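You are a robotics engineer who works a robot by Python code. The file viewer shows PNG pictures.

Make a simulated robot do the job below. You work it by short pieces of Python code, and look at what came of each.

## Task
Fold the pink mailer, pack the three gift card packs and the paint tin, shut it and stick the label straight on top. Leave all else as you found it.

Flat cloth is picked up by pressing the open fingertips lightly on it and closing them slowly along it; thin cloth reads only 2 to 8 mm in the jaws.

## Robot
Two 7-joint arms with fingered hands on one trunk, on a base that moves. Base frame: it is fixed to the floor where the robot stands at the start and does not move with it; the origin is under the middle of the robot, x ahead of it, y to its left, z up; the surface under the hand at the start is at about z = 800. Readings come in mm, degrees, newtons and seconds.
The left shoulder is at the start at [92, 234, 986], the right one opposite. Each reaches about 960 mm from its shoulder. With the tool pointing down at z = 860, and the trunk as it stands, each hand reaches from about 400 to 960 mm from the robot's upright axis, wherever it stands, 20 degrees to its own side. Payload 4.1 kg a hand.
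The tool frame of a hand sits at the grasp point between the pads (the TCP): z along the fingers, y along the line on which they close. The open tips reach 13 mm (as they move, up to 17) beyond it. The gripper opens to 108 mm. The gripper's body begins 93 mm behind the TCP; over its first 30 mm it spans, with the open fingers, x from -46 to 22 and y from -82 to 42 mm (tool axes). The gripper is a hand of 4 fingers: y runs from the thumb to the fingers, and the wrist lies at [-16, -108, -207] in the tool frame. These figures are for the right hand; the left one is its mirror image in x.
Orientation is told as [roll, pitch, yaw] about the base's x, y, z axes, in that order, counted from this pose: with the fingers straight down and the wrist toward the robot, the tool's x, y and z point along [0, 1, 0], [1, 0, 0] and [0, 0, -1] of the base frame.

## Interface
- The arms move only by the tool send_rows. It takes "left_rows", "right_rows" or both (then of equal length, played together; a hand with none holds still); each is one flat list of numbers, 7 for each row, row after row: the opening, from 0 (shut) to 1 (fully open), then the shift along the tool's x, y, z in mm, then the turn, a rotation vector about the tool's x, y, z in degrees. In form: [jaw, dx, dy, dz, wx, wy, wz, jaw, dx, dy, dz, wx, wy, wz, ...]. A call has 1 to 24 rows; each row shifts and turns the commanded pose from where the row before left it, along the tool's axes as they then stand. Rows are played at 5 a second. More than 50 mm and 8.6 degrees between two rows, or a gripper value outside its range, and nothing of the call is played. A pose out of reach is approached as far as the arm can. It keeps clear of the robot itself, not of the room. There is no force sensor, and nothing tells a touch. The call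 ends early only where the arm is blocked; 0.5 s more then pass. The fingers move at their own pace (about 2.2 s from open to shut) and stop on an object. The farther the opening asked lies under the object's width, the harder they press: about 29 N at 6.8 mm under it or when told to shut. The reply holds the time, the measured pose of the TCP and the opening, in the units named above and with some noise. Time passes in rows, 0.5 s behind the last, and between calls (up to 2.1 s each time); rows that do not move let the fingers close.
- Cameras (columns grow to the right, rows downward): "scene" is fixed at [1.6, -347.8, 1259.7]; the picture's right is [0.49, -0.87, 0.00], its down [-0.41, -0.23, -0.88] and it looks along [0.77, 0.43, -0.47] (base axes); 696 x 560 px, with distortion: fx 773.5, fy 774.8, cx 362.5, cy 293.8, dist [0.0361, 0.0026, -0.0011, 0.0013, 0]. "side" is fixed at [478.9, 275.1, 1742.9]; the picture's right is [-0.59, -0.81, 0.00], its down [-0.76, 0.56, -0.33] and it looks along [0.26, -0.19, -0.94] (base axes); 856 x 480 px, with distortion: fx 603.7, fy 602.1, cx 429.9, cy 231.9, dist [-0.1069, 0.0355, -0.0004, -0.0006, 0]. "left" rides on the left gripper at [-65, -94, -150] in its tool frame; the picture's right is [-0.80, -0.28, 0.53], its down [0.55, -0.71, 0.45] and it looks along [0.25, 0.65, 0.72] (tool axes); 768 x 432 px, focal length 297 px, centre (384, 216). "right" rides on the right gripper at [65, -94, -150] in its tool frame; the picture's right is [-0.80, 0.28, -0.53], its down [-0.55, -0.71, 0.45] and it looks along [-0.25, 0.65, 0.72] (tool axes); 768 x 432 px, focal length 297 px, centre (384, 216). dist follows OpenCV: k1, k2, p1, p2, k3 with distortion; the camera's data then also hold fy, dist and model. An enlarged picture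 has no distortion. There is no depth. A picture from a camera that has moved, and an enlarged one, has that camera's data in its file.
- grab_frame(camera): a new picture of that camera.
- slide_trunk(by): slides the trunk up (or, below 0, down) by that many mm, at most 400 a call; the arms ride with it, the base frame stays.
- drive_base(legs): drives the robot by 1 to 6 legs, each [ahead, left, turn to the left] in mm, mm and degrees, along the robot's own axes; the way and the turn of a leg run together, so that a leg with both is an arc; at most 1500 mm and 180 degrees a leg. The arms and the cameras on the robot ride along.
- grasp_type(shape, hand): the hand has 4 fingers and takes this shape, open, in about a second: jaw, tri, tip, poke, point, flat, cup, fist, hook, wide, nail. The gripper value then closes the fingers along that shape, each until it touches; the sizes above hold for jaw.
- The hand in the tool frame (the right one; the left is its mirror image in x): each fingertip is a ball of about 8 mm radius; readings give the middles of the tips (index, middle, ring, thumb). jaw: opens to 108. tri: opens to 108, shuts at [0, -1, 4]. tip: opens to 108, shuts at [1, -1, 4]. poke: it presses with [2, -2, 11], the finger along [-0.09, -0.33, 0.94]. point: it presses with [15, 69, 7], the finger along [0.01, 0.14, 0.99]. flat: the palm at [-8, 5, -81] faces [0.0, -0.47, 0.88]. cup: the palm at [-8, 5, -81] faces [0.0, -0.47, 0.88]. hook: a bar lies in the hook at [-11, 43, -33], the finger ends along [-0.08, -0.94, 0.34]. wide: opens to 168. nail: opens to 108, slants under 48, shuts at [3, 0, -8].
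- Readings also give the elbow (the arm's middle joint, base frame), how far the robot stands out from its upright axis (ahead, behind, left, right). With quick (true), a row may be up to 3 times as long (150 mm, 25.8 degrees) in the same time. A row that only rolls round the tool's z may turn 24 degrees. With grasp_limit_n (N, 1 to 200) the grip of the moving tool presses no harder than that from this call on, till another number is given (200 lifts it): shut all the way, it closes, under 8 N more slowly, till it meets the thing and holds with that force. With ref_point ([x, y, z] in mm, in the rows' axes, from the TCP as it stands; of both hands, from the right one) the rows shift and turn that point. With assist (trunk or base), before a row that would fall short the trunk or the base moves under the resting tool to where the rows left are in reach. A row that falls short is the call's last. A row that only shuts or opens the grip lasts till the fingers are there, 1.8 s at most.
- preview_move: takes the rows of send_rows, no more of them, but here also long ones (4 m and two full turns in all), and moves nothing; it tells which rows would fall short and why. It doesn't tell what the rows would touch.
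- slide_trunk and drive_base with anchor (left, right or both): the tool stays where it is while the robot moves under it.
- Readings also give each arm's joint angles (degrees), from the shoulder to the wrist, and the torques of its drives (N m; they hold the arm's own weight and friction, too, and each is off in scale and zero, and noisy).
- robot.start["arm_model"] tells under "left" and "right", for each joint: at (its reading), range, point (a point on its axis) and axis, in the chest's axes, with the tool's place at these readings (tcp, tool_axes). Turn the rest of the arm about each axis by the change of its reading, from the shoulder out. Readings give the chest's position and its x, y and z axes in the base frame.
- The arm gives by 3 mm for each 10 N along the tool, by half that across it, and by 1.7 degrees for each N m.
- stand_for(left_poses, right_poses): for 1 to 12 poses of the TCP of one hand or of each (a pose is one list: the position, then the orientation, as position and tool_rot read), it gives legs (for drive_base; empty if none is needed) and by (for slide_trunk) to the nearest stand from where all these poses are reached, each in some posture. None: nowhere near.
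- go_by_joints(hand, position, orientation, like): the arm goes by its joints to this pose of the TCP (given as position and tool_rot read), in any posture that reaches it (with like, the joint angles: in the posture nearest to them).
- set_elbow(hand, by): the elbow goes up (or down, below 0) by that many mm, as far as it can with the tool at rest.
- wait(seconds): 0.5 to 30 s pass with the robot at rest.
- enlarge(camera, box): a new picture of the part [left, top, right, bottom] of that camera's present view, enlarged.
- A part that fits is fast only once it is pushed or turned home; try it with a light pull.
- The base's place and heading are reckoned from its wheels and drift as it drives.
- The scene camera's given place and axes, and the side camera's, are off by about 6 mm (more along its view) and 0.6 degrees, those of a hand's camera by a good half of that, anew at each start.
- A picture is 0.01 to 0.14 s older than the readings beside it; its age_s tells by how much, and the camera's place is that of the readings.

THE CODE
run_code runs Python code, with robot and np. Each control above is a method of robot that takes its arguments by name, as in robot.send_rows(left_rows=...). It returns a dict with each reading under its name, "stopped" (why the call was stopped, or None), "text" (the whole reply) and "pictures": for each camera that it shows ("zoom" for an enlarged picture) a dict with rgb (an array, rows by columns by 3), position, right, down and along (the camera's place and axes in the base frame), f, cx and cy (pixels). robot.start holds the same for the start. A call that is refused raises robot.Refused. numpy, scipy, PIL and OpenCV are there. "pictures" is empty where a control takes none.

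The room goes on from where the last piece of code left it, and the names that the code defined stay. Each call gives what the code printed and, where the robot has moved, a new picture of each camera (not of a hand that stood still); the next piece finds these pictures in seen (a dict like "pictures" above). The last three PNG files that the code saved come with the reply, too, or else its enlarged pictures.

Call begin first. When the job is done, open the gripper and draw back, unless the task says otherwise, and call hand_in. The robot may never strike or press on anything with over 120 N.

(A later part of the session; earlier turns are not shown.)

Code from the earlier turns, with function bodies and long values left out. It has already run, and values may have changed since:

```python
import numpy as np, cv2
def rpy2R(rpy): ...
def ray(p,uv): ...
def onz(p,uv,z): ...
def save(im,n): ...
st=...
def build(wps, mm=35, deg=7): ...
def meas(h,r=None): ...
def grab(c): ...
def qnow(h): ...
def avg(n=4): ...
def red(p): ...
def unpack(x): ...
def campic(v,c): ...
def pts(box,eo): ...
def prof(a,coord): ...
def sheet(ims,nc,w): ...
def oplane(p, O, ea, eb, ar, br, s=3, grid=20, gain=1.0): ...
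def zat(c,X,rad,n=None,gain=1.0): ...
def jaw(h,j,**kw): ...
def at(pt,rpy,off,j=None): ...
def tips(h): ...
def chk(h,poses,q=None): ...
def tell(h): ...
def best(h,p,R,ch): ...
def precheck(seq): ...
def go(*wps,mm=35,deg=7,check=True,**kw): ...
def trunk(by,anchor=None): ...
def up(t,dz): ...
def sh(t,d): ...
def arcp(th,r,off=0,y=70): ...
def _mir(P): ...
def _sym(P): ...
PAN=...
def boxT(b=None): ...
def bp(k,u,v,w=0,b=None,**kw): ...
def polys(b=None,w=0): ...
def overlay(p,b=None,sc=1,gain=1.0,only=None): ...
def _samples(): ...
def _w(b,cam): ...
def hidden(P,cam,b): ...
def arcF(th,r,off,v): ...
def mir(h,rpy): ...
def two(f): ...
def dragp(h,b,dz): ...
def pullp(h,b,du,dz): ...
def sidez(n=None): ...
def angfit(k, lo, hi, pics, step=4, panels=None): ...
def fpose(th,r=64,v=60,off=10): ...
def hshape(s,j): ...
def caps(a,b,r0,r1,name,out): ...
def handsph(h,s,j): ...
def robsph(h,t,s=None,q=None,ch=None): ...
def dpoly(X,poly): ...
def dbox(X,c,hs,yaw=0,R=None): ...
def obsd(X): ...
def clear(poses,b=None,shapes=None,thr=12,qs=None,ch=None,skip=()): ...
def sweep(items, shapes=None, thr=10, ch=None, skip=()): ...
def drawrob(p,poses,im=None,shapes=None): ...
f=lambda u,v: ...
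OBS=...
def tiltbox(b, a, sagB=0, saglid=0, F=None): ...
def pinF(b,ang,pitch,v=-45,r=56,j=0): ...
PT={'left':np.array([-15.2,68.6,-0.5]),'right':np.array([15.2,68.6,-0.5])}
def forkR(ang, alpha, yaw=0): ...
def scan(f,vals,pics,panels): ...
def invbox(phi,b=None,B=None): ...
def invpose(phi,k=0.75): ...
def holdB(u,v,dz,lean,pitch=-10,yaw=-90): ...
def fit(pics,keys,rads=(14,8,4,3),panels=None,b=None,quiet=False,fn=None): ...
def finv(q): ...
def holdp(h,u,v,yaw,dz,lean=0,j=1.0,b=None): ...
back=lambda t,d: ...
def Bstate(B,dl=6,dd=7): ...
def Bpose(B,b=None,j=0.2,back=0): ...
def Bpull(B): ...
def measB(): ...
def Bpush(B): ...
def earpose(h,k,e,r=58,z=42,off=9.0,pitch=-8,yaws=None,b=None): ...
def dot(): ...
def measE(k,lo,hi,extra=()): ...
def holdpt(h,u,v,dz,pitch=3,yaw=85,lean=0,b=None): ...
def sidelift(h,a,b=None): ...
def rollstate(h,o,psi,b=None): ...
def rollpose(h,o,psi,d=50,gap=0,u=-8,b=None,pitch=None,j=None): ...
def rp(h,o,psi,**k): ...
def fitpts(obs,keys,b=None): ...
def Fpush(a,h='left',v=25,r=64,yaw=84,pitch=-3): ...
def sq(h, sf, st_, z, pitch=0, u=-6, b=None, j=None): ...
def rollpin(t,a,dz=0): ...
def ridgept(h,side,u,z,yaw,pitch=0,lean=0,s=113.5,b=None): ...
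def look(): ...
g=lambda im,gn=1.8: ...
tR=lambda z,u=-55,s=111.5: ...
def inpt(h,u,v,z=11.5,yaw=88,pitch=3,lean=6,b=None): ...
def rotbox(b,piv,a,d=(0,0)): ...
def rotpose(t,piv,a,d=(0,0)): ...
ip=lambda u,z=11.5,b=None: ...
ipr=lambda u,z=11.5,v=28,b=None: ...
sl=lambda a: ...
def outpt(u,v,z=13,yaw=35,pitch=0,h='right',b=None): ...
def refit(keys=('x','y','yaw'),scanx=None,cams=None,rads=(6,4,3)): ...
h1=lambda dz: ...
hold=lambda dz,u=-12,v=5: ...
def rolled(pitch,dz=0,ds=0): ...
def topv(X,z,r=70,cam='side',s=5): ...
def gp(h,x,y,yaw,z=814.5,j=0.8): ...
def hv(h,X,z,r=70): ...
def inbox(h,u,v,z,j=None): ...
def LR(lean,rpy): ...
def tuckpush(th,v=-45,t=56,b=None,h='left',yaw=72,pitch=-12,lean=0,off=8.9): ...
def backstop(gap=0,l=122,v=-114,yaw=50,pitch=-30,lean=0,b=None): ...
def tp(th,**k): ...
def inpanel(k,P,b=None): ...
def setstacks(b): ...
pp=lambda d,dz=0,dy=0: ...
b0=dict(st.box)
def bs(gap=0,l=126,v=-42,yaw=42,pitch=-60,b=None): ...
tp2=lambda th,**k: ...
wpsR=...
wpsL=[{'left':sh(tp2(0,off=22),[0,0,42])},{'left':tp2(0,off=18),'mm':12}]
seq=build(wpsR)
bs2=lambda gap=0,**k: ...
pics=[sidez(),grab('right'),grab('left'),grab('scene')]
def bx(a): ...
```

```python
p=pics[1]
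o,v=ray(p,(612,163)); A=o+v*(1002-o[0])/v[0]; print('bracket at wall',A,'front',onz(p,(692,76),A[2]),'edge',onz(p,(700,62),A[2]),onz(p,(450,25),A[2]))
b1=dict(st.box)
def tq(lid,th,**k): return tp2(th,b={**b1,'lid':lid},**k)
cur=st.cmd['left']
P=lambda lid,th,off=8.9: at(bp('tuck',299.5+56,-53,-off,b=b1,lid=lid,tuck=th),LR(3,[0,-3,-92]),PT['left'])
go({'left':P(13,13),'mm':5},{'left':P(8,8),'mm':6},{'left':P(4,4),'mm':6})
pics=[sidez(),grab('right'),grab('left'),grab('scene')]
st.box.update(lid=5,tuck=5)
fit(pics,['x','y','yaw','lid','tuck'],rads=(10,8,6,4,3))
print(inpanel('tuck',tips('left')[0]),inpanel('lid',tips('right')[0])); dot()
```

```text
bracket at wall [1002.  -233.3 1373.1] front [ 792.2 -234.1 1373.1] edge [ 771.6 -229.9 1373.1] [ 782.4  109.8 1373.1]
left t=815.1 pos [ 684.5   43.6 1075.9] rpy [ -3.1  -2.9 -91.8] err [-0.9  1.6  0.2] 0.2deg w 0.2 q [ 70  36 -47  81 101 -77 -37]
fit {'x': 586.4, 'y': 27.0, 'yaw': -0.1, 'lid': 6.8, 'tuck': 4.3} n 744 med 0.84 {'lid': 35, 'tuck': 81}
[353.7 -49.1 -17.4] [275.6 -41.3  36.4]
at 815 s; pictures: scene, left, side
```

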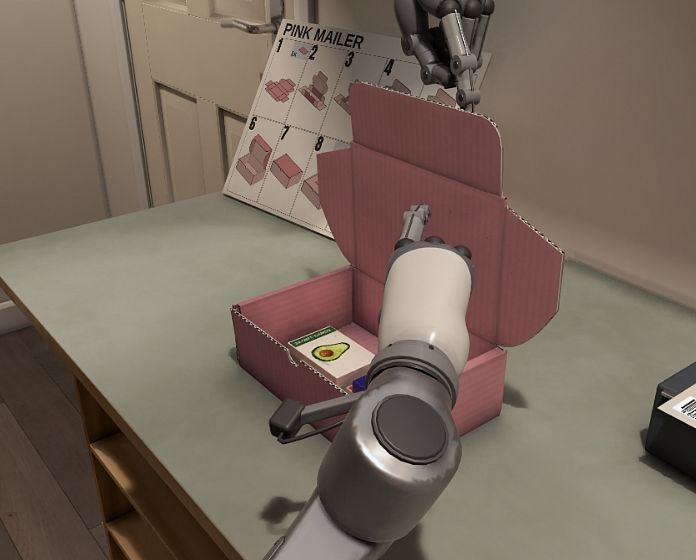

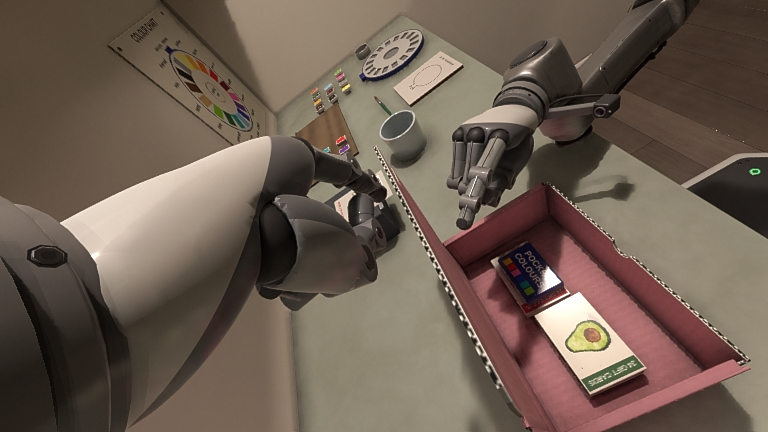

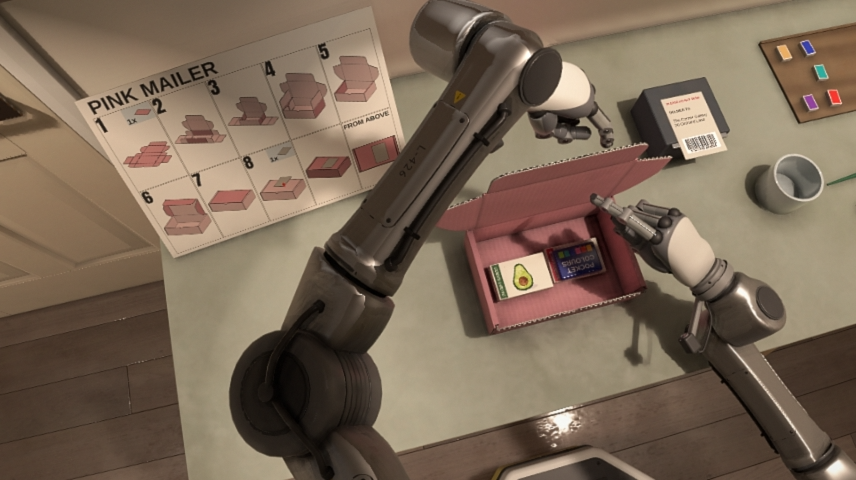

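```python
OBS['shelf']=([886,0,1386],[116,900,14])
b0=dict(st.box); setstacks(b0)
def tp3(th,**k): return tuckpush(th,v=-50,yaw=np.interp(th,[0,40,100],[92,88,80]),pitch=np.interp(th,[0,60],[-3,-10]),lean=np.interp(th,[0,40],[4,0]),**k)
def bs3(th,gap=0): return bs(gap,l=np.interp(th,[0,35,60,80,100],[149,148,141,133,124]),v=-44,yaw=32,pitch=-62)
sweep([(th,{'left':tp3(th),'right':bs3(th)},{**b0,'tuck':th}) for th in (4,20,35,50,60,70,80,90,100)],thr=12)
sweep([('now',{'left':st.cmd['left']},b0)],thr=60,skip=list(PAN))
```

```text
r:index1/tuck -7@100; r:indextip/tuck -1@35; r:indextip/lid -0@80; l:indextip/tuck 0@100; r:index2/tuck 1@100; r:middle1/tuck 2@100; l:index2/tuck 2@4; r:index2/lid 10@80; LR:indextip/index1 11@100; LR:indextip/index2 25@60
all clear
at 815 s; pictures: none, as the robot has not moved
```

```python
go({'right':bs3(0,14)},{'right':bs3(0,2.5),'mm':4},verbose=False)
print(inpanel('lid',tips('right')[0]))
go(*[{'left':tp3(th),'right':bs3(th,2),'mm':4} for th in (4,10,18,26,35,45)])
pics=[sidez(),grab('right'),grab('left'),grab('scene')]
st.box.update(tuck=38)
scan(bx,np.arange(570,630),pics,['F','oR','oL','rL','rR'])
fit(pics,['x','y','yaw'],rads=(10,6,4))
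scan(lambda a:{**st.box,'lid':a},np.arange(0,30),pics,['dL','dR'])
scan(lambda a:{**st.box,'tuck':a},np.arange(10,60),pics,['tuck'])
fit(pics,['x','y','yaw','lid','tuck'],rads=(6,4,3))
print(inpanel('tuck',tips('left')[0]),inpanel('lid',tips('right')[0])); dot()
```

```text
[297.2 -45.5  11.3]
left t=820.0 pos [ 637.2   46.  1059.2] rpy [ -0.1  -8.5 -86.4] err [2.5 1.  1.7] 1.0deg w 0.2 q [ 62  43 -46 101  96 -66 -26]
right t=820.0 pos [629.7 -49.1 957.6] rpy [ -1.  -63.   33.2] err [ 0.8 -2.  -0.3] 1.2deg w 103.8 q [  4   9 -20  96 -59  11  70]
scan 607 19.91 vs 15.08
fit {'x': 606.1, 'y': 27.4, 'yaw': -0.9} n 542 med 1.03 {}
scan 15 5.98 vs 3.92
scan 30 5.22 vs 3.35
fit {'x': 606.1, 'y': 27.1, 'yaw': -0.9, 'lid': 14.9, 'tuck': 30.5} n 679 med 0.94 {'lid': 19, 'tuck': 62}
[355.8 -49.6 -10.1] [297.7 -45.9  10.3]
at 820 s; pictures: scene, right, left, side
```

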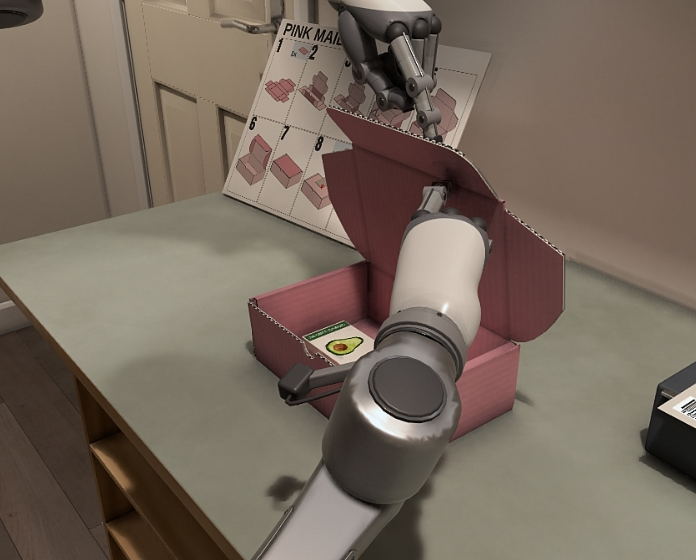

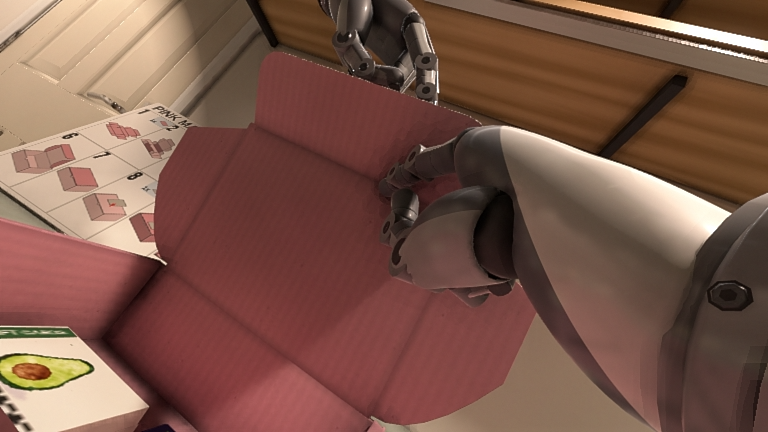

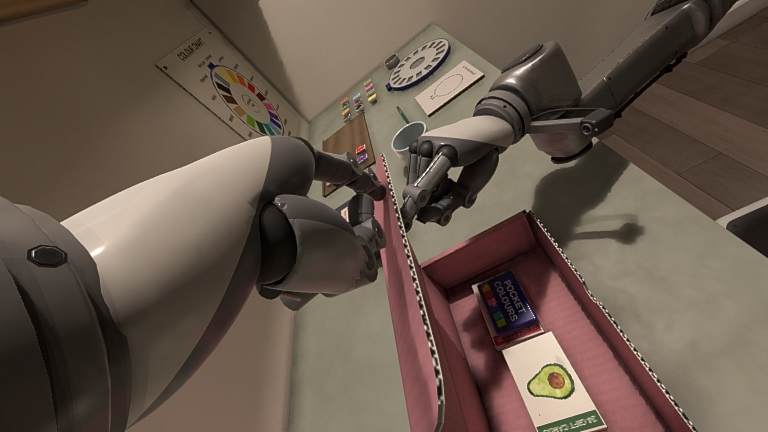

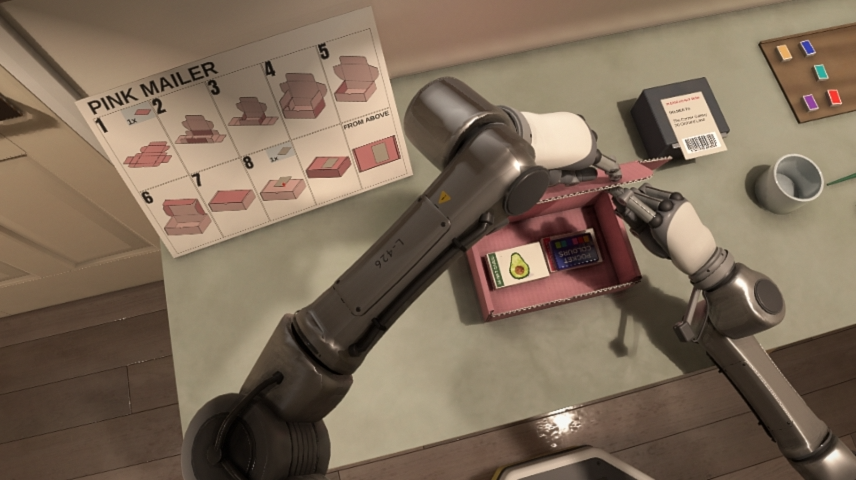

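```python
b0=dict(st.box); setstacks(b0)
def bs3(th,gap=0): return bs(gap,l=np.interp(th,[0,35,50,65,80],[149,148,143,135,120]),v=-44,yaw=32,pitch=-64)
sweep([(th,{'left':tp3(th),'right':bs3(th,2)},{**b0,'tuck':th}) for th in (35,50,60,70,80)],thr=12)
go(*[{'left':tp3(th),'right':bs3(th,2),'mm':4} for th in (36,44,52,60,66)])
def remeas(tk,lidr=(0,40)):
    global pics
    pics=[sidez(),grab('right'),grab('left'),grab('scene')]
    x0=st.box['x']; st.box['tuck']=tk
    scan(bx,np.arange(x0-30,x0+30),pics,['F','oR','oL','rL','rR'])
    fit(pics,['x','y','yaw'],rads=(10,6,4),quiet=True)
    scan(lambda a:{**st.box,'lid':a},np.arange(*lidr),pics,['dL','dR'])
    scan(lambda a:{**st.box,'tuck':a},np.arange(tk-25,tk+20),pics,['tuck'])
    fit(pics,['x','y','yaw','lid','tuck'],rads=(6,4,3)); dot()
remeas(62)
print(inpanel('tuck',tips('left')[0]),inpanel('lid',tips('right')[0]))
```

```text
l:indextip/tuck 0@80; r:indextip/tuck 1@35; r:indextip/lid 2@50; r:index2/tuck 6@50; r:wrist/table 7@80; l:index2/tuck 9@35; LR:indextip/index1 25@70; LR:indextip/index2 27@50
left t=823.1 pos [ 613.9   46.6 1031. ] rpy [ -0.1 -10.2 -85.3] err [0.5 1.4 1.4] 0.3deg w 0.2 q [ 56  45 -46 106  92 -62 -24]
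right t=823.1 pos [632.1 -47.7 940.6] rpy [ -0.5 -64.6  31.9] err [ 0.7 -1.5 -1.1] 0.8deg w 103.8 q [  2   2 -15  92 -58  17  62]
scan 608.1287156689633 20.06 vs 14.56
scan 15 5.82 vs 2.91
scan 64 5.33 vs 3.33
fit {'x': 606.6, 'y': 27.1, 'yaw': -0.7, 'lid': 16.2, 'tuck': 62.2} n 651 med 0.96 {'lid': 1, 'tuck': 83}
[354.  -46.2  -7.7] [273.5 -48.6  12.2]
at 823 s; pictures: scene, right, left, side
```

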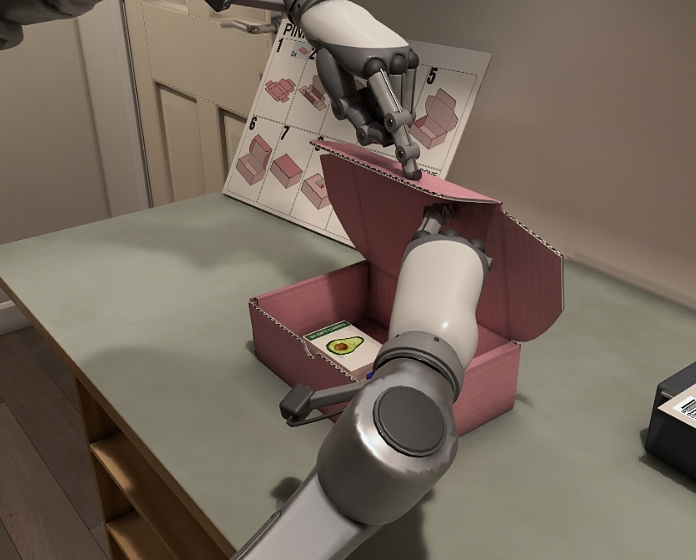

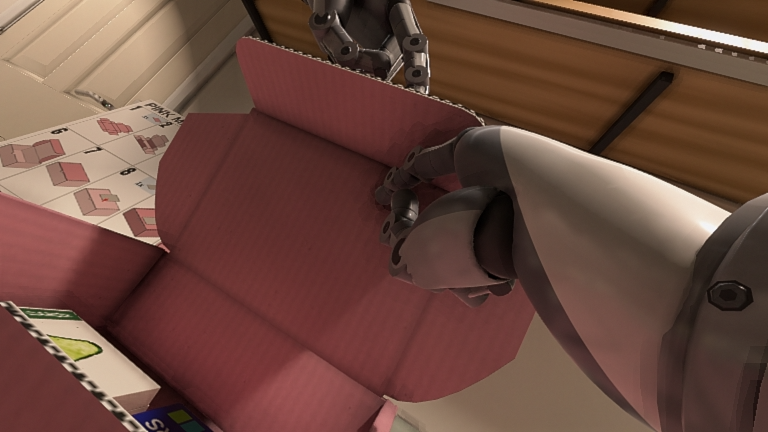

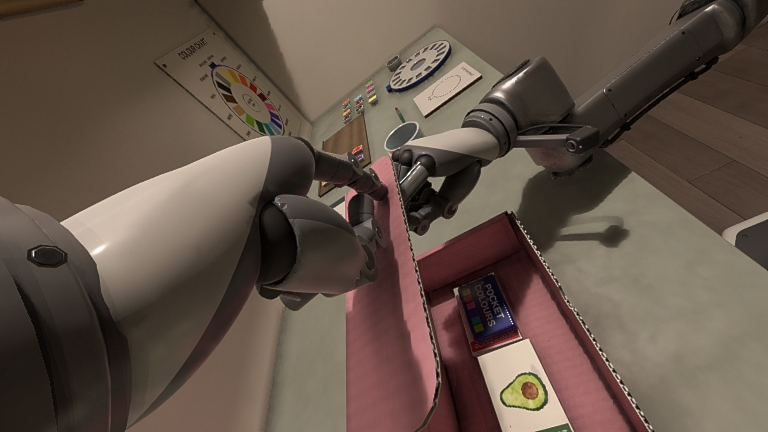

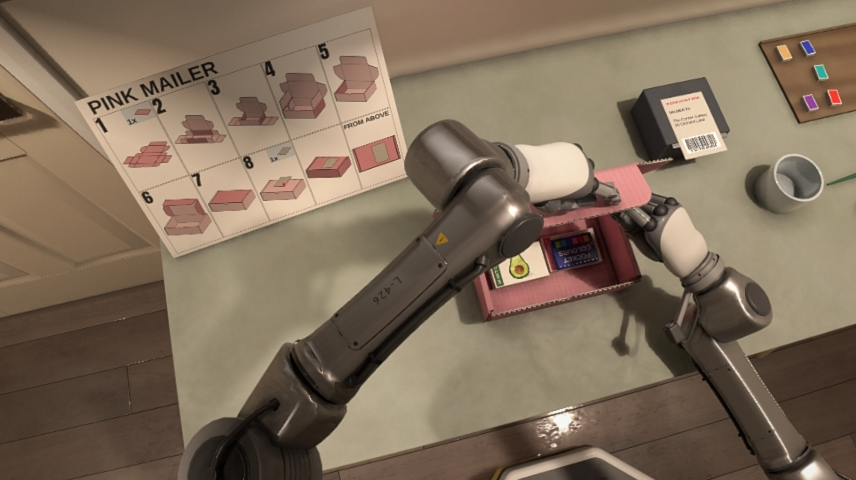

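```python
b0=dict(st.box)
sweep([(th,{'left':tp3(th),'right':meas('right')},{**b0,'tuck':th}) for th in (66,72,78)],thr=14)
go(*[{'left':tp3(th),'mm':4} for th in (70,77)],verbose=False)
t=st.cmd['right']; dback=np.array([-np.cos(np.radians(32)),-np.sin(np.radians(32)),0])
wps=[{'right':sh(t,dback*20),'mm':4},{'right':sh(t,dback*100+[0,0,5]),'mm':20}]
seq=build(wps); sweep([(i,{'right':p,'left':st.cmd['left']},{**b0,'tuck':77}) for i,p in enumerate(seq['right'])],thr=10)
go(wps[0])
remeas(75)
print(inpanel('tuck',tips('left')[0]),inpanel('lid',tips('right')[0]))
```

```text
r:indextip/lid -0@66; l:indextip/tuck 0@78; r:index1/tuck 2@78; r:index2/tuck 4@78; r:indextip/tuck 6@78; r:middle1/tuck 8@78; r:index2/lid 10@66; l:index2/tuck 11@66; LR:indextip/index1 17@78
l:indextip/tuck 0@0; r:index1/tuck 2@0; r:indextip/lid 3@0; r:index2/tuck 3@5; r:indextip/tuck 3@6; r:middle1/tuck 8@0; LR:indextip/index1 16@0; LR:indextip/index2 16@2; LR:indextip/indextip 19@6
right t=825.9 pos [614.9 -59.  941.2] rpy [ -0.1 -64.   31.2] err [ 0.5 -2.1 -0.5] 0.1deg w 0.2 q [  0   5 -17  95 -58  15  64]
scan 616.5627525249924 20.92 vs 14.50
scan 21 5.20 vs 2.92
scan 69 5.62 vs 3.79
fit {'x': 615.5, 'y': 25.9, 'yaw': 0.6, 'lid': 21.3, 'tuck': 68.5} n 672 med 1.18 {'lid': 4, 'tuck': 65}
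[354.5 -44.8 -11.1] [294.  -57.   21.3]
at 826 s; pictures: scene, right, left, side
```

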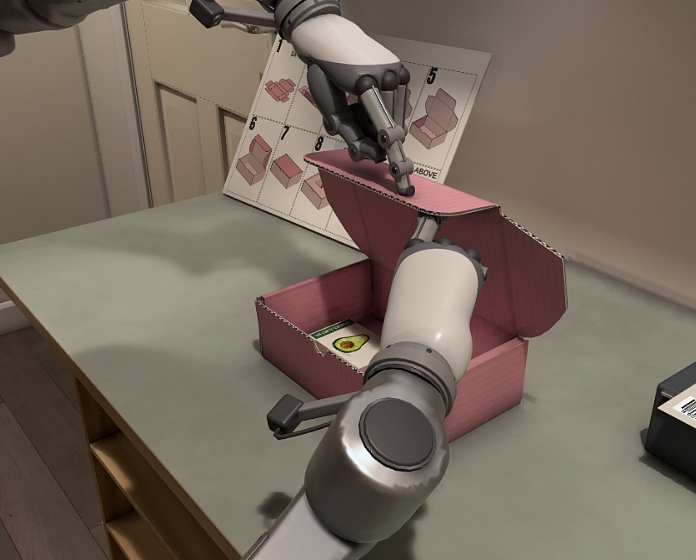

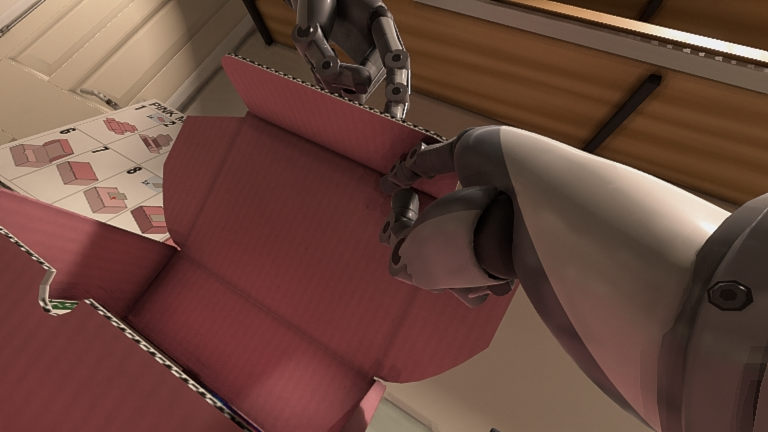

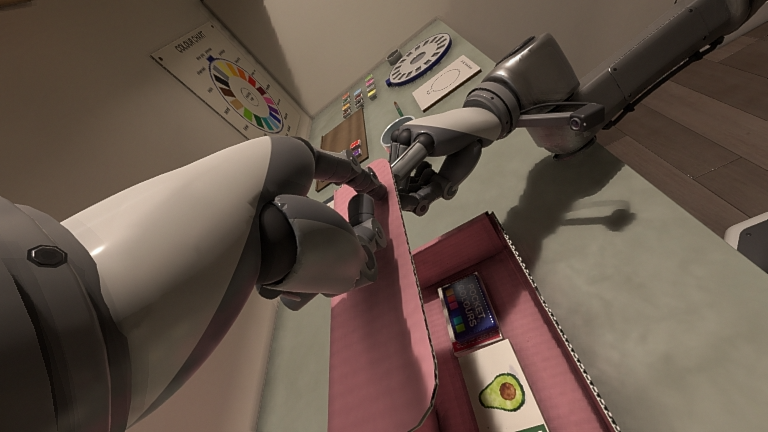

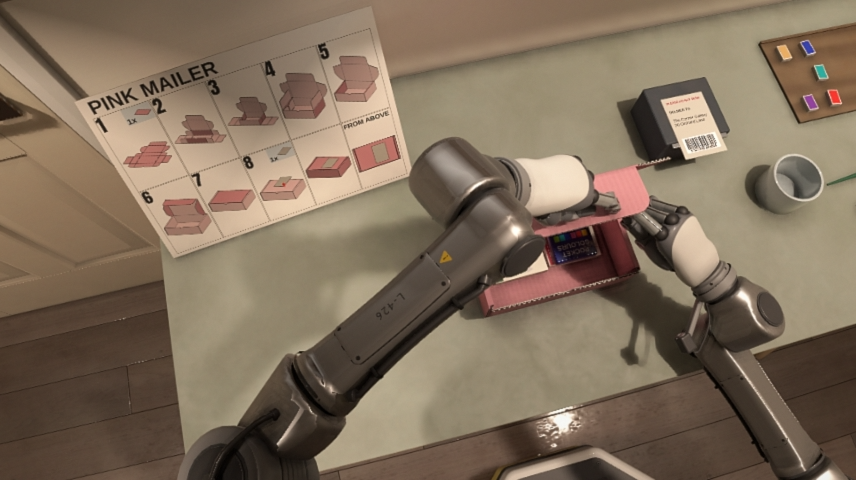

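```python
b0=dict(st.box)
P=lambda lid,th,off=8.9: at(bp('tuck',299.5+56,-46,-off,b=b0,lid=lid,tuck=th),rpy2R([0,-10,-84]),PT['left'])
go({'left':P(18,58),'mm':5},verbose=False)
t=st.cmd['right']
go({'right':sh(t,dback*30+[0,0,2]),'left':P(15,48),'mm':6},{'right':sh(t,dback*110+[0,0,20]),'left':P(10,36),'mm':12},{'left':P(8,24),'mm':8})
remeas(38)
print(inpanel('tuck',tips('left')[0]))
```

```text
left t=830.8 pos [ 672.5   50.  1064.9] rpy [  0.  -10.  -84.1] err [-1.5  1.3  0.2] 0.1deg w 0.0 q [ 63  42 -46  94  97 -65 -29]
right t=830.8 pos [ 523.3 -116.6  959.8] rpy [  0.  -64.   31.2] err [ 2.1 -1.5 -1.9] 0.1deg w 103.7 q [-13  13 -16 111 -58  16  69]
scan 617.471505885555 23.88 vs 16.32
scan 10 5.02 vs 3.58
scan 44 6.92 vs 3.72
fit {'x': 616.0, 'y': 26.6, 'yaw': 0.6, 'lid': 9.7, 'tuck': 44.4} n 790 med 0.98 {'lid': 13, 'tuck': 97}
[346.2 -45.5 -31.5]
at 831 s; pictures: scene, right, left, side
```

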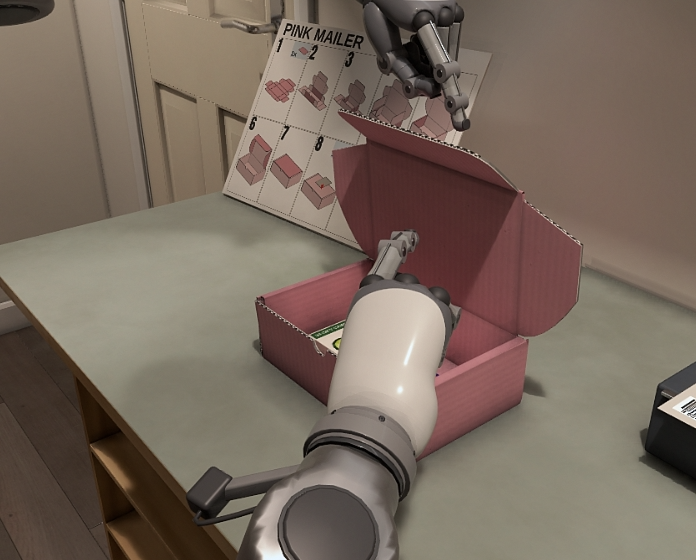

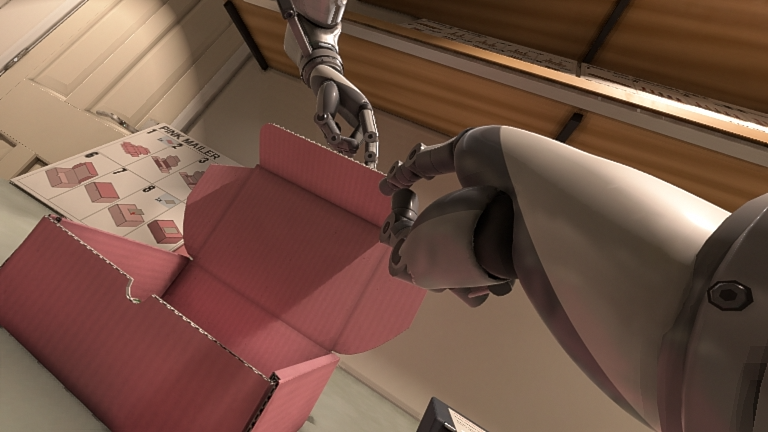

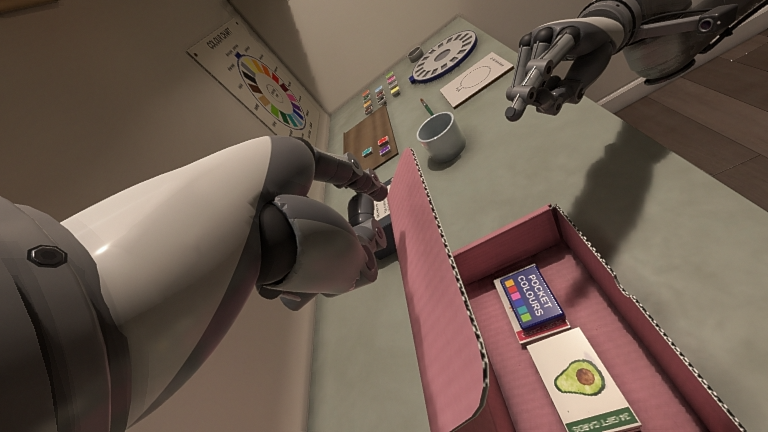

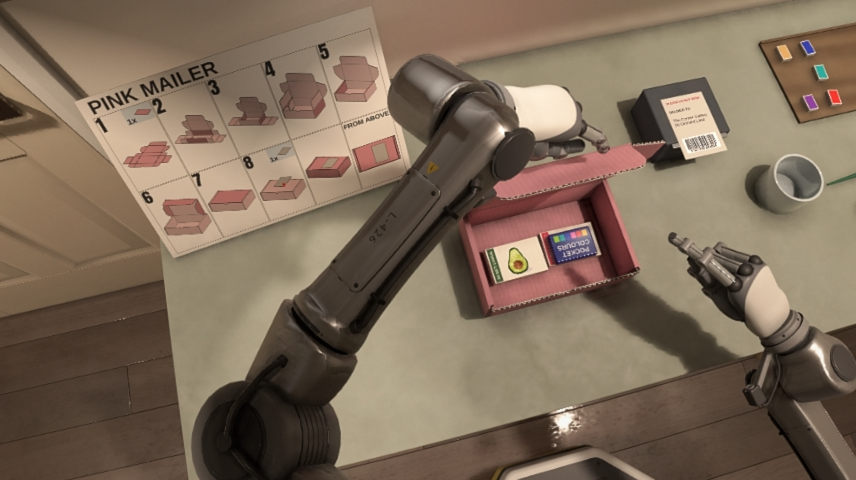

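```python
b0=dict(st.box); setstacks(b0)
ipr=lambda u,z=11.5,v=0,b=None: inpt('right',u,v,z,yaw=90,pitch=3,lean=6,b=b)
wps=[{'right':at([520,-70,960],[0,-35,50],PT['right']),'left':sh(st.cmd['left'],[-10,0,25])},{'right':at(bp('floor',-58,-10,105),[0,-5,80],PT['right'])},{'right':ipr(-52,95)},{'right':ipr(-52),'mm':20},{'right':ipr(-65),'mm':6}]
seq=build(wps); sweep([(i,{'right':p,'left':q},b0) for i,(p,q) in enumerate(zip(seq['right'],seq['left']))],thr=12)
b1={**b0,'x':b0['x']-80}
print(precheck(build(wps+[{'right':ipr(-67.6,b=b1)}])))
sweep([(x,{'left':seq['left'][-1]},{**b0,'x':b0['x']-x}) for x in (0,20,40,60,80)],thr=30)
```

```text
r:flange/tuck 1@14; r:indextip/floor 3@19; r:ring1/stackR 3@19; r:ring2/stackR 3@19; r:indextip/F 4@22; r:middle2/stackR 5@19; r:middle1/stackR 5@19; r:indextip/table 5@19; r:index2/F 6@22; r:wrist/tuck 8@17; r:middletip/stackR 8@19; r:ringtip/stackR 8@19; r:index1/F 10@22
True
all clear
at 831 s; pictures: scene, side
```

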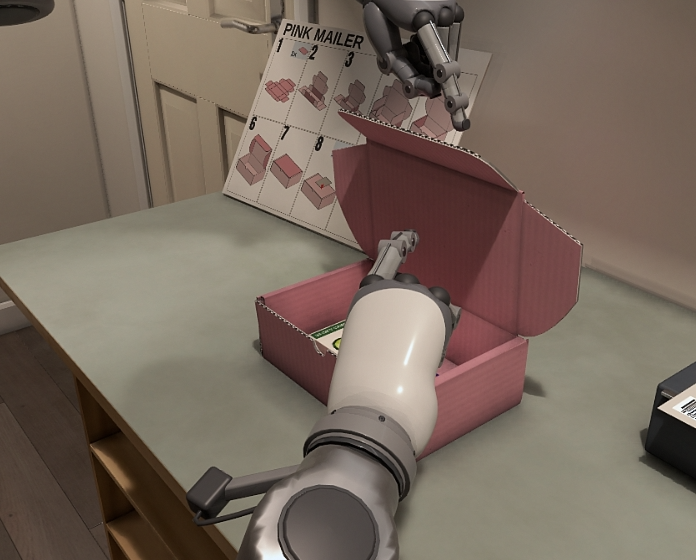

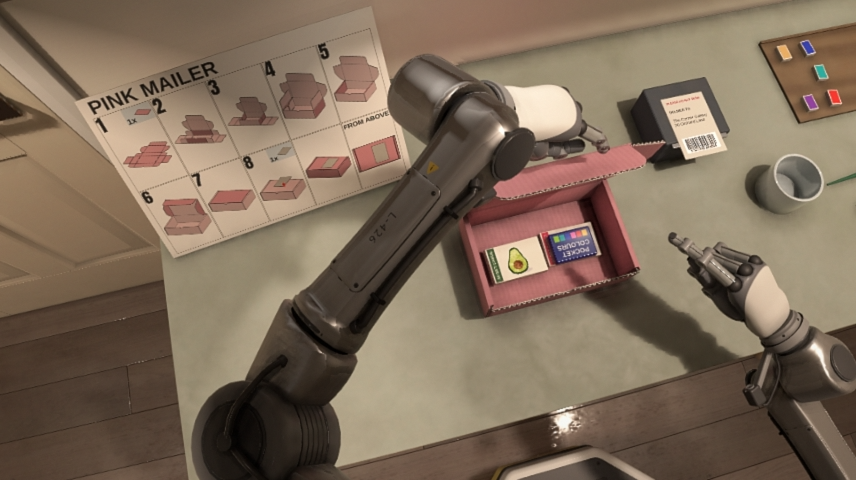

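```python
for yaw,pitch,lean in [(90,6,3),(80,6,0),(70,8,0),(90,8,0)]:
    f=lambda u,z: inpt('right',u,0,z,yaw=yaw,pitch=pitch,lean=lean)
    print('pull',yaw,pitch,lean,end=': ')
    sweep([(i,{'right':f(*a)},b0) for i,a in enumerate([(-58,92),(-58,60),(-58,20),(-67,20)])],thr=12)
for yaw,pitch,lean in [(85,5,-3),(75,8,-3),(60,8,0),(85,8,-6)]:
    t=holdpt('right',-50,5,0,pitch=pitch,yaw=yaw,lean=lean,b=b0)
    print('hold',yaw,pitch,lean,end=': ')
    sweep([(th,{'right':t},{**b0,'tuck':th}) for th in (44,70,100)],thr=14,skip=('floor','table'))
```

```text
pull 90 6 3: r:indextip/F 3@3; r:index2/F 4@3; r:wrist/tuck 4@2; r:flange/tuck 6@0; r:index1/F 7@3; r:thumbtip/F 11@3; r:thumb2/F 11@3; r:indextip/floor 11@2
pull 80 6 0: r:thumb2/F -2@3; r:thumb1/F -2@3; r:thumbtip/F 0@3; r:indextip/F 3@3; r:index2/F 3@3; r:index1/F 3@3; r:indextip/floor 11@2
pull 70 8 0: r:thumb2/F -12@3; r:thumbtip/F -8@3; r:thumb1/F -2@3; r:index2/F 1@3; r:index1/F 1@3; r:indextip/F 2@3; r:middle2/F 8@3; r:middletip/F 8@3; r:indextip/floor 11@2
pull 90 8 0: r:indextip/F 3@3; r:index2/F 3@3; r:wrist/tuck 5@2; r:index1/F 5@3; r:thumbtip/F 9@3; r:thumb2/F 9@3; r:flange/tuck 9@0; r:indextip/floor 11@2; r:thumb1/F 11@3
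hold 85 5 -3: r:ring2/stackR 8@44; r:ring1/stackR 8@44; r:middle1/stackR 10@44; r:middle2/stackR 10@44
hold 75 8 -3: r:thumb1/F 2@44; r:thumb2/F 4@44; r:ring2/stackR 10@44; r:ring1/stackR 10@44; r:thumbtip/F 10@44
hold 60 8 0: r:thumb1/F -14@44; r:thumb2/F -12@44; r:thumbtip/F -0@44; r:ring2/stackR 10@44; r:ring1/stackR 10@44; r:middle2/F 12@44; r:middletip/F 12@44
hold 85 8 -6: r:thumb1/F 12@44; r:ring2/stackR 12@44; r:ring1/stackR 12@44; r:middle1/stackR 13@44; r:middle2/stackR 13@44
at 831 s; pictures: none, as the robot has not moved
```

```python
ipr=lambda u,z=20,v=0,b=None: inpt('right',u,v,z,yaw=90,pitch=2,lean=1,b=b)
wps=[{'right':at([520,-70,960],[0,-35,50],PT['right']),'left':sh(st.cmd['left'],[-10,0,25])},{'right':at(bp('floor',-60,-10,105),[0,-7,80],PT['right'])},{'right':ipr(-57,92)},{'right':ipr(-57),'mm':15},{'right':ipr(-66),'mm':5}]
seq=build(wps); sweep([(i,{'right':p,'left':q},b0) for i,(p,q) in enumerate(zip(seq['right'],seq['left']))],thr=12)
go(*wps,verbose=False)
b1={**b0,'x':b0['x']-82,'y':b0['y']-14}
go({'right':ipr(-68,b=b1),'mm':7},{'right':ipr(-55,b=b1),'mm':6})
st.box=dict(b1); remeas(44)
```

```text
r:indextip/F 4@19; r:index2/F 4@19; r:index1/F 7@19; r:thumbtip/F 10@19; r:thumb2/F 10@19; r:thumb1/F 11@19; r:indextip/floor 11@17
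right t=838.7 pos [496.1 -58.4 822.9] rpy [ 0.9  2.  90.8] err [ 1.2 -2.  -0.1] 0.2deg w 103.7 q [  78   45 -118   95  -44   15  109]
scan 542.0292490953028 13.41 vs 10.77
scan 10 4.68 vs 2.49
scan 42 5.22 vs 2.76
fit {'x': 537.9, 'y': 17.9, 'yaw': 4.2, 'lid': 9.5, 'tuck': 43.4} n 892 med 1.16 {'lid': 10, 'tuck': 90}
at 839 s; pictures: scene, right, left, side
```

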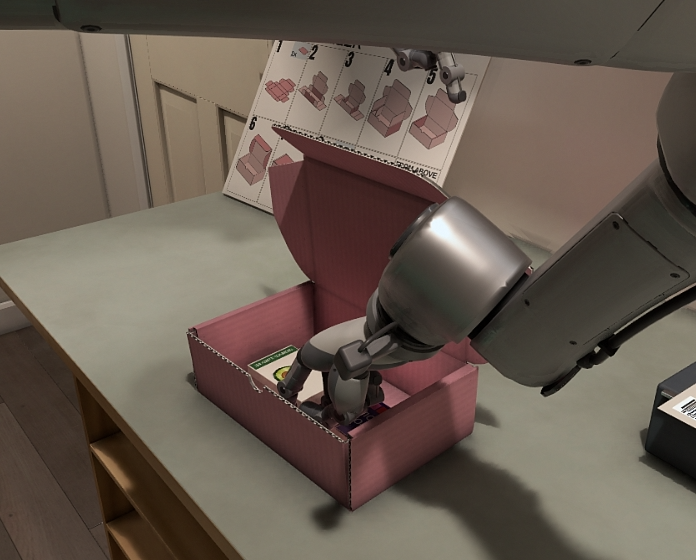

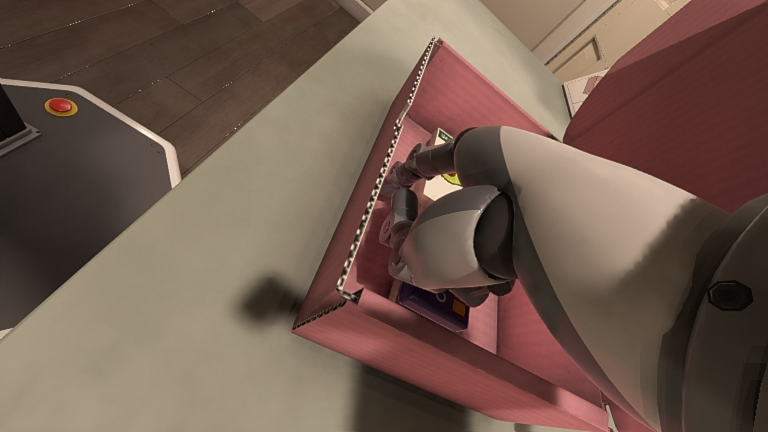

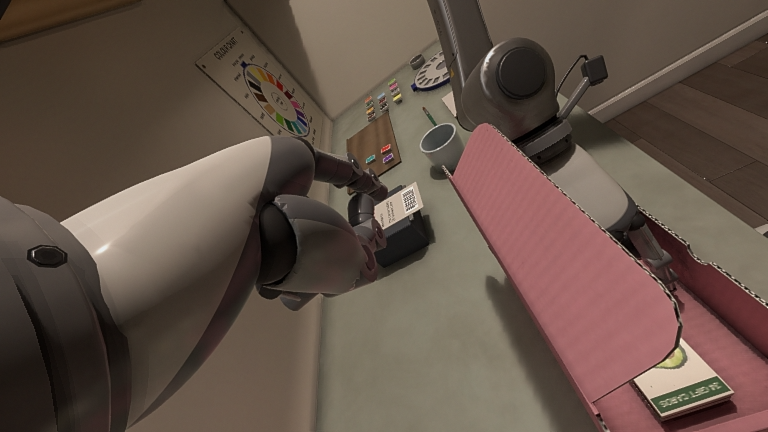

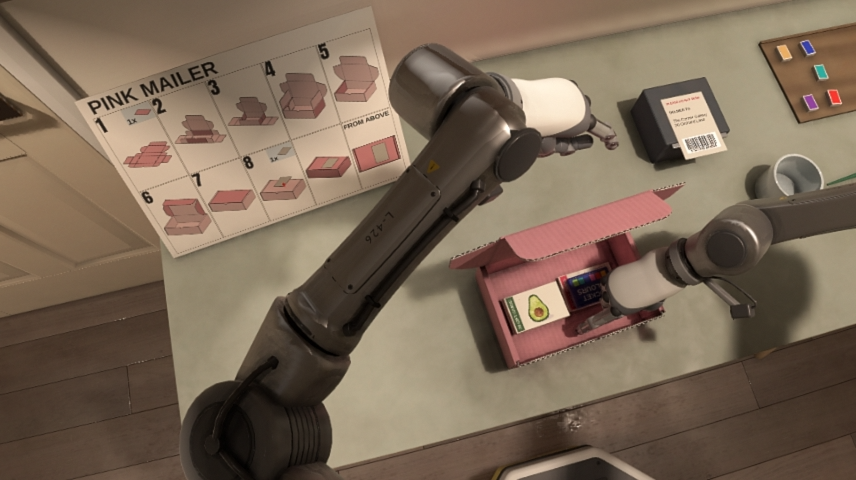

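```python
b0=dict(st.box); setstacks(b0)
holdR=lambda dz: holdpt('right',-50,5,dz,pitch=6,yaw=85,lean=-5,b=b0)
def tp4(th,lid=10,off=8.9,t=55,v=15): return tuckpush(th,v=v,t=t,off=off,b={**b0,'lid':lid},yaw=np.interp(th,[40,100],[88,78]),pitch=-10,lean=np.interp(th,[60,105],[0,-12]))
wps=[{'right':holdR(8),'left':sh(tp4(43),[10,0,35])},{'right':holdR(-6),'left':tp4(43,off=13),'mm':6}]
seq=build(wps); sweep([(i,{'right':p,'left':q},b0) for i,(p,q) in enumerate(zip(seq['right'],seq['left']))],thr=10,skip=('floor','table'))
sweep([(th,{'left':tp4(th),'right':holdR(0)},{**b0,'tuck':th}) for th in (45,60,80,105)],thr=12,skip=('floor','table'))
go(*wps,verbose=False)
go(*[{'left':tp4(th),'mm':4} for th in (45,55,65,75,85)])
remeas(80)
print(inpanel('tuck',tips('left')[0]))
```

```text
l:indextip/tuck 3@8; r:ring2/stackR 5@8; r:ring1/stackR 5@8; r:middle1/stackR 6@8; r:middle2/stackR 6@8
l:indextip/tuck -1@45; l:index2/tuck 8@45; r:ring2/stackR 11@45; r:ring1/stackR 11@45; r:middle1/stackR 12@45; r:middle2/stackR 12@45
left t=844.2 pos [ 544.   102.5 1019.5] rpy [  6.5 -11.9 -77.8] err [-1.5  0.3  1.3] 0.5deg w 0.0 q [ 43  57 -44 129  74 -53  -9]
scan 537.944251259339 26.10 vs 16.49
scan 18 3.78 vs 2.12
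scan 68 4.52 vs 2.64
fit {'x': 537.5, 'y': 18.4, 'yaw': 4.3, 'lid': 17.2, 'tuck': 72.2} n 832 med 1.15 {'lid': 3, 'tuck': 67}
[338.1  14.7 -10.2]
at 844 s; pictures: scene, right, left, side
```

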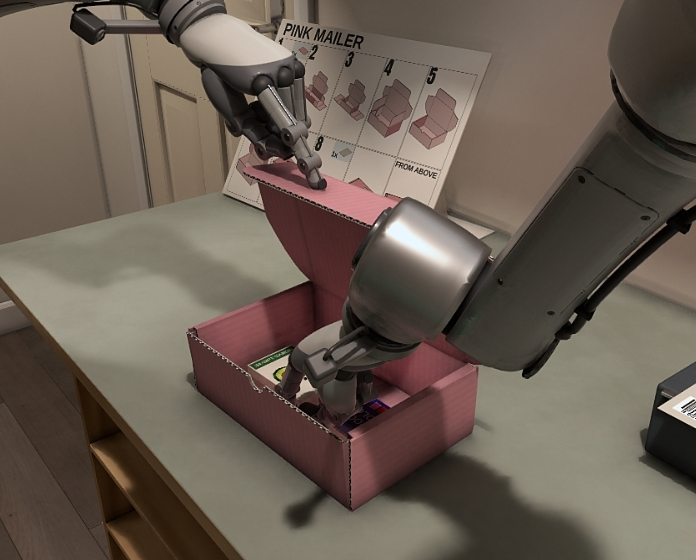

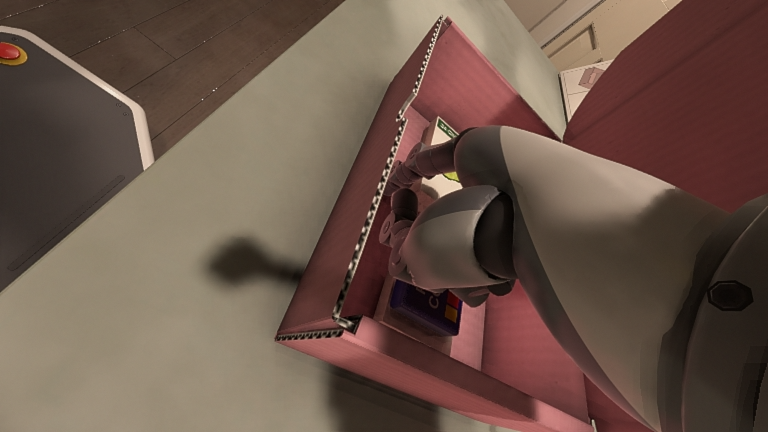

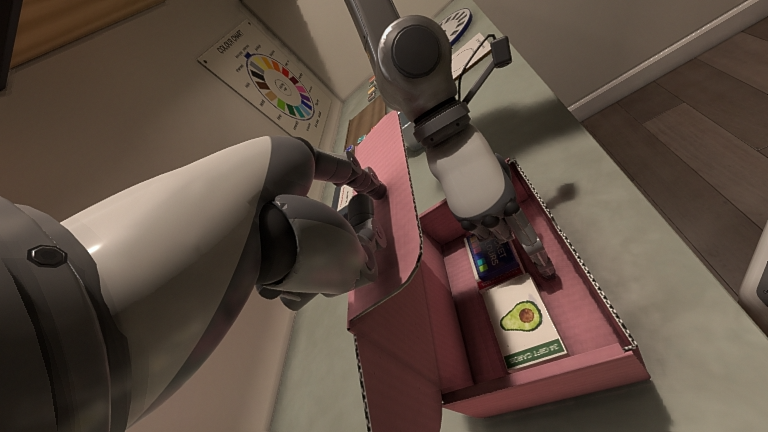

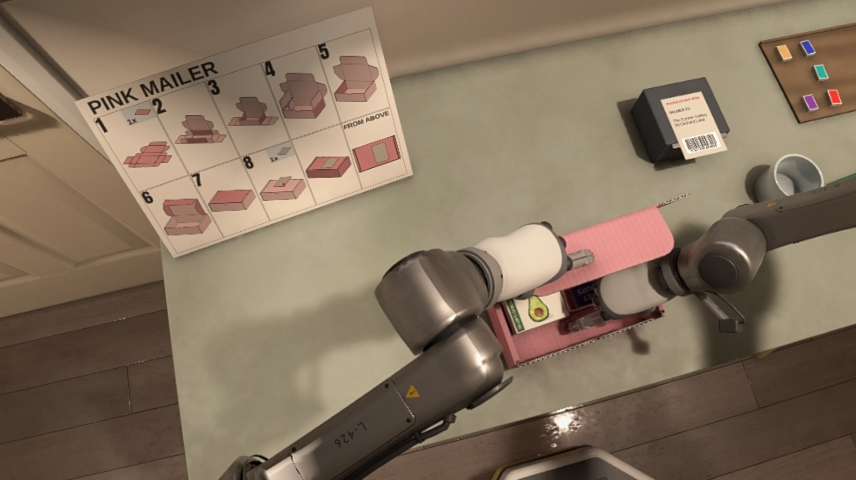

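```python
go(*[{'left':tp4(th,lid=l,t=39,off=8.2),'mm':3} for th,l in ((76,17),(85,16),(93,15),(101,14))])
remeas(96)
print(inpanel('tuck',tips('left')[0]))
save(overlay(zat('scene',bp('lid',299,60,0),100)),'a.png')
```

```text
left t=846.0 pos [ 547.8  103.7 1003.7] rpy [ 10.6 -13.4 -76.1] err [-1.2  1.1  1.7] 0.6deg w 103.9 q [ 39  56 -45 130  63 -50  -6]
scan 537.5487818355966 26.85 vs 16.86
scan 39 3.57 vs 2.12
scan 111 2.39 vs 1.91
fit {'x': 537.7, 'y': 17.7, 'yaw': 4.4, 'lid': 40.5, 'tuck': 129.9} n 731 med 1.05 {'lid': 22, 'tuck': 2}
[271.6  17.5  16.7]
at 846 s; pictures: scene, right, left, side, a.png
```

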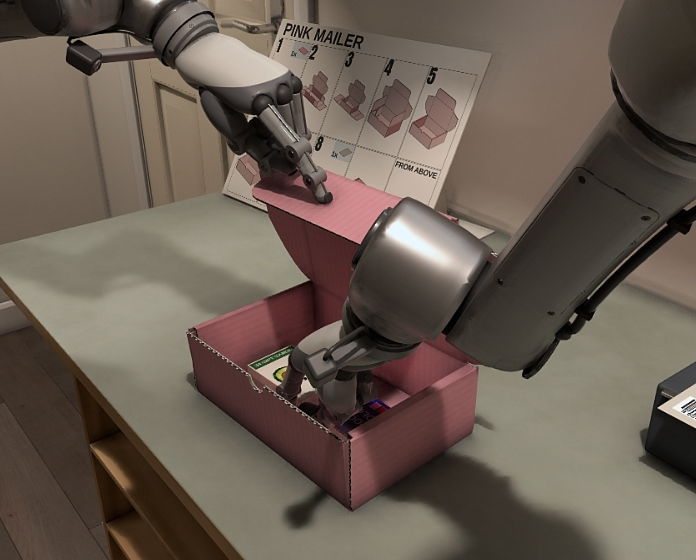

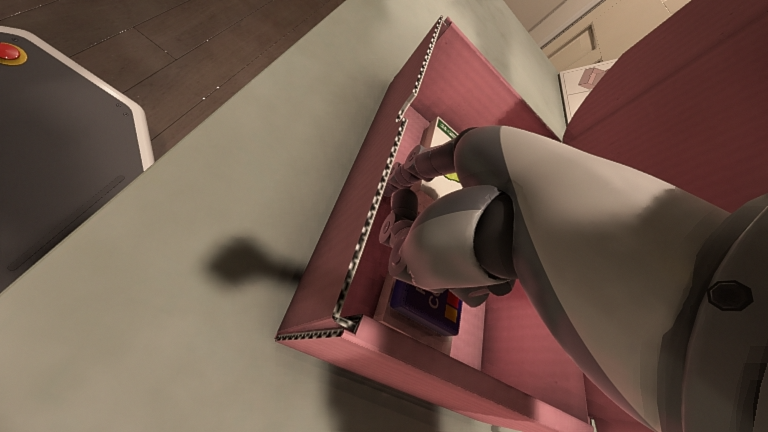

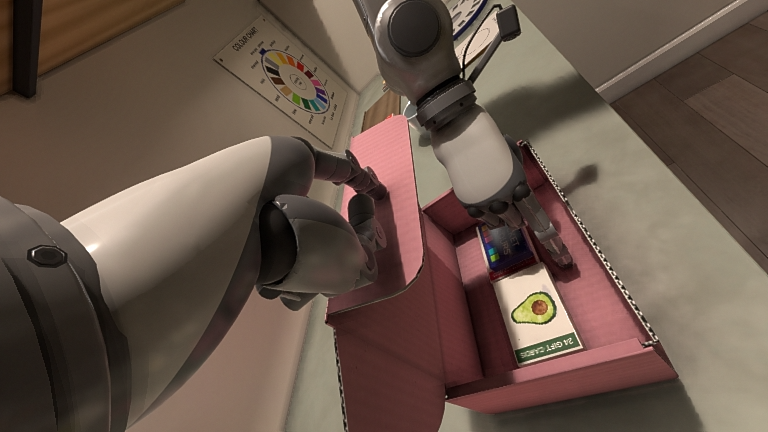

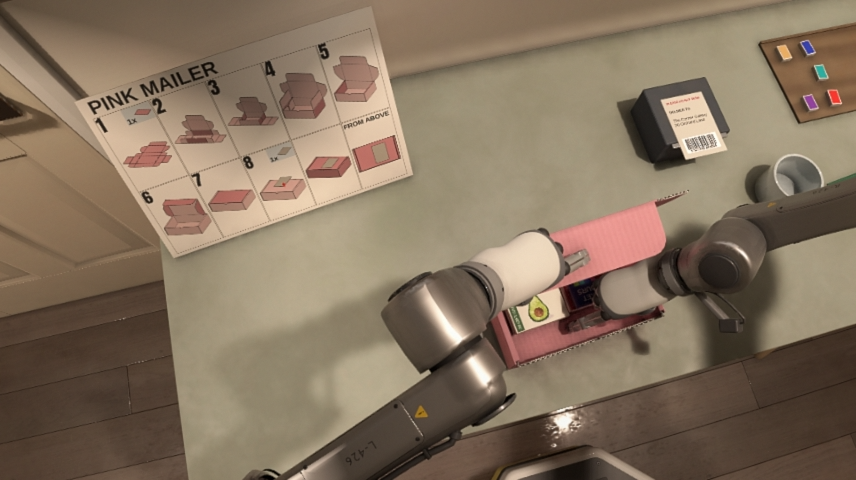

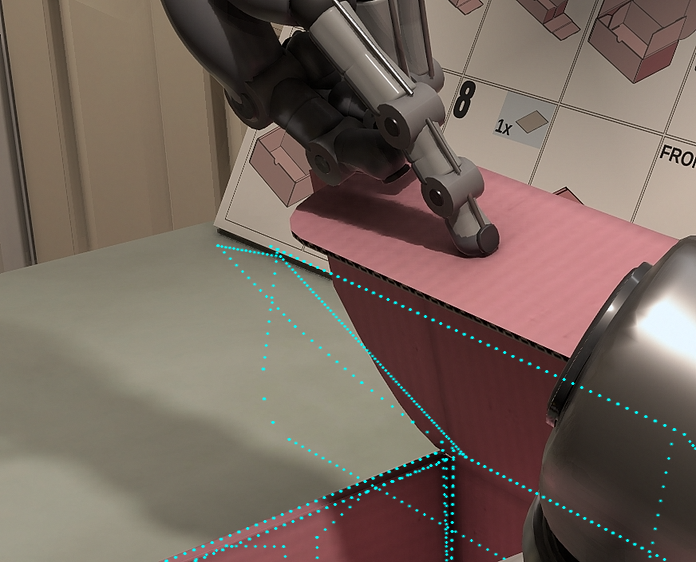

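```python
st.box={**b0,'lid':15,'tuck':95}
pics=[sidez(),grab('left'),zat('scene',bp('lid',299,60,0),100)]
fit(pics,['lid','tuck'],rads=(14,10,6,4,3))
print(inpanel('tuck',tips('left')[0]))
save(sheet([overlay(p) for p in pics],2,700),'a.png')
```

```text
fit {'lid': 14.7, 'tuck': 94.4} n 429 med 0.77 {'lid': 23, 'tuck': 70}
[338.   17.4  -6.6]
at 846 s; pictures: a.png
```

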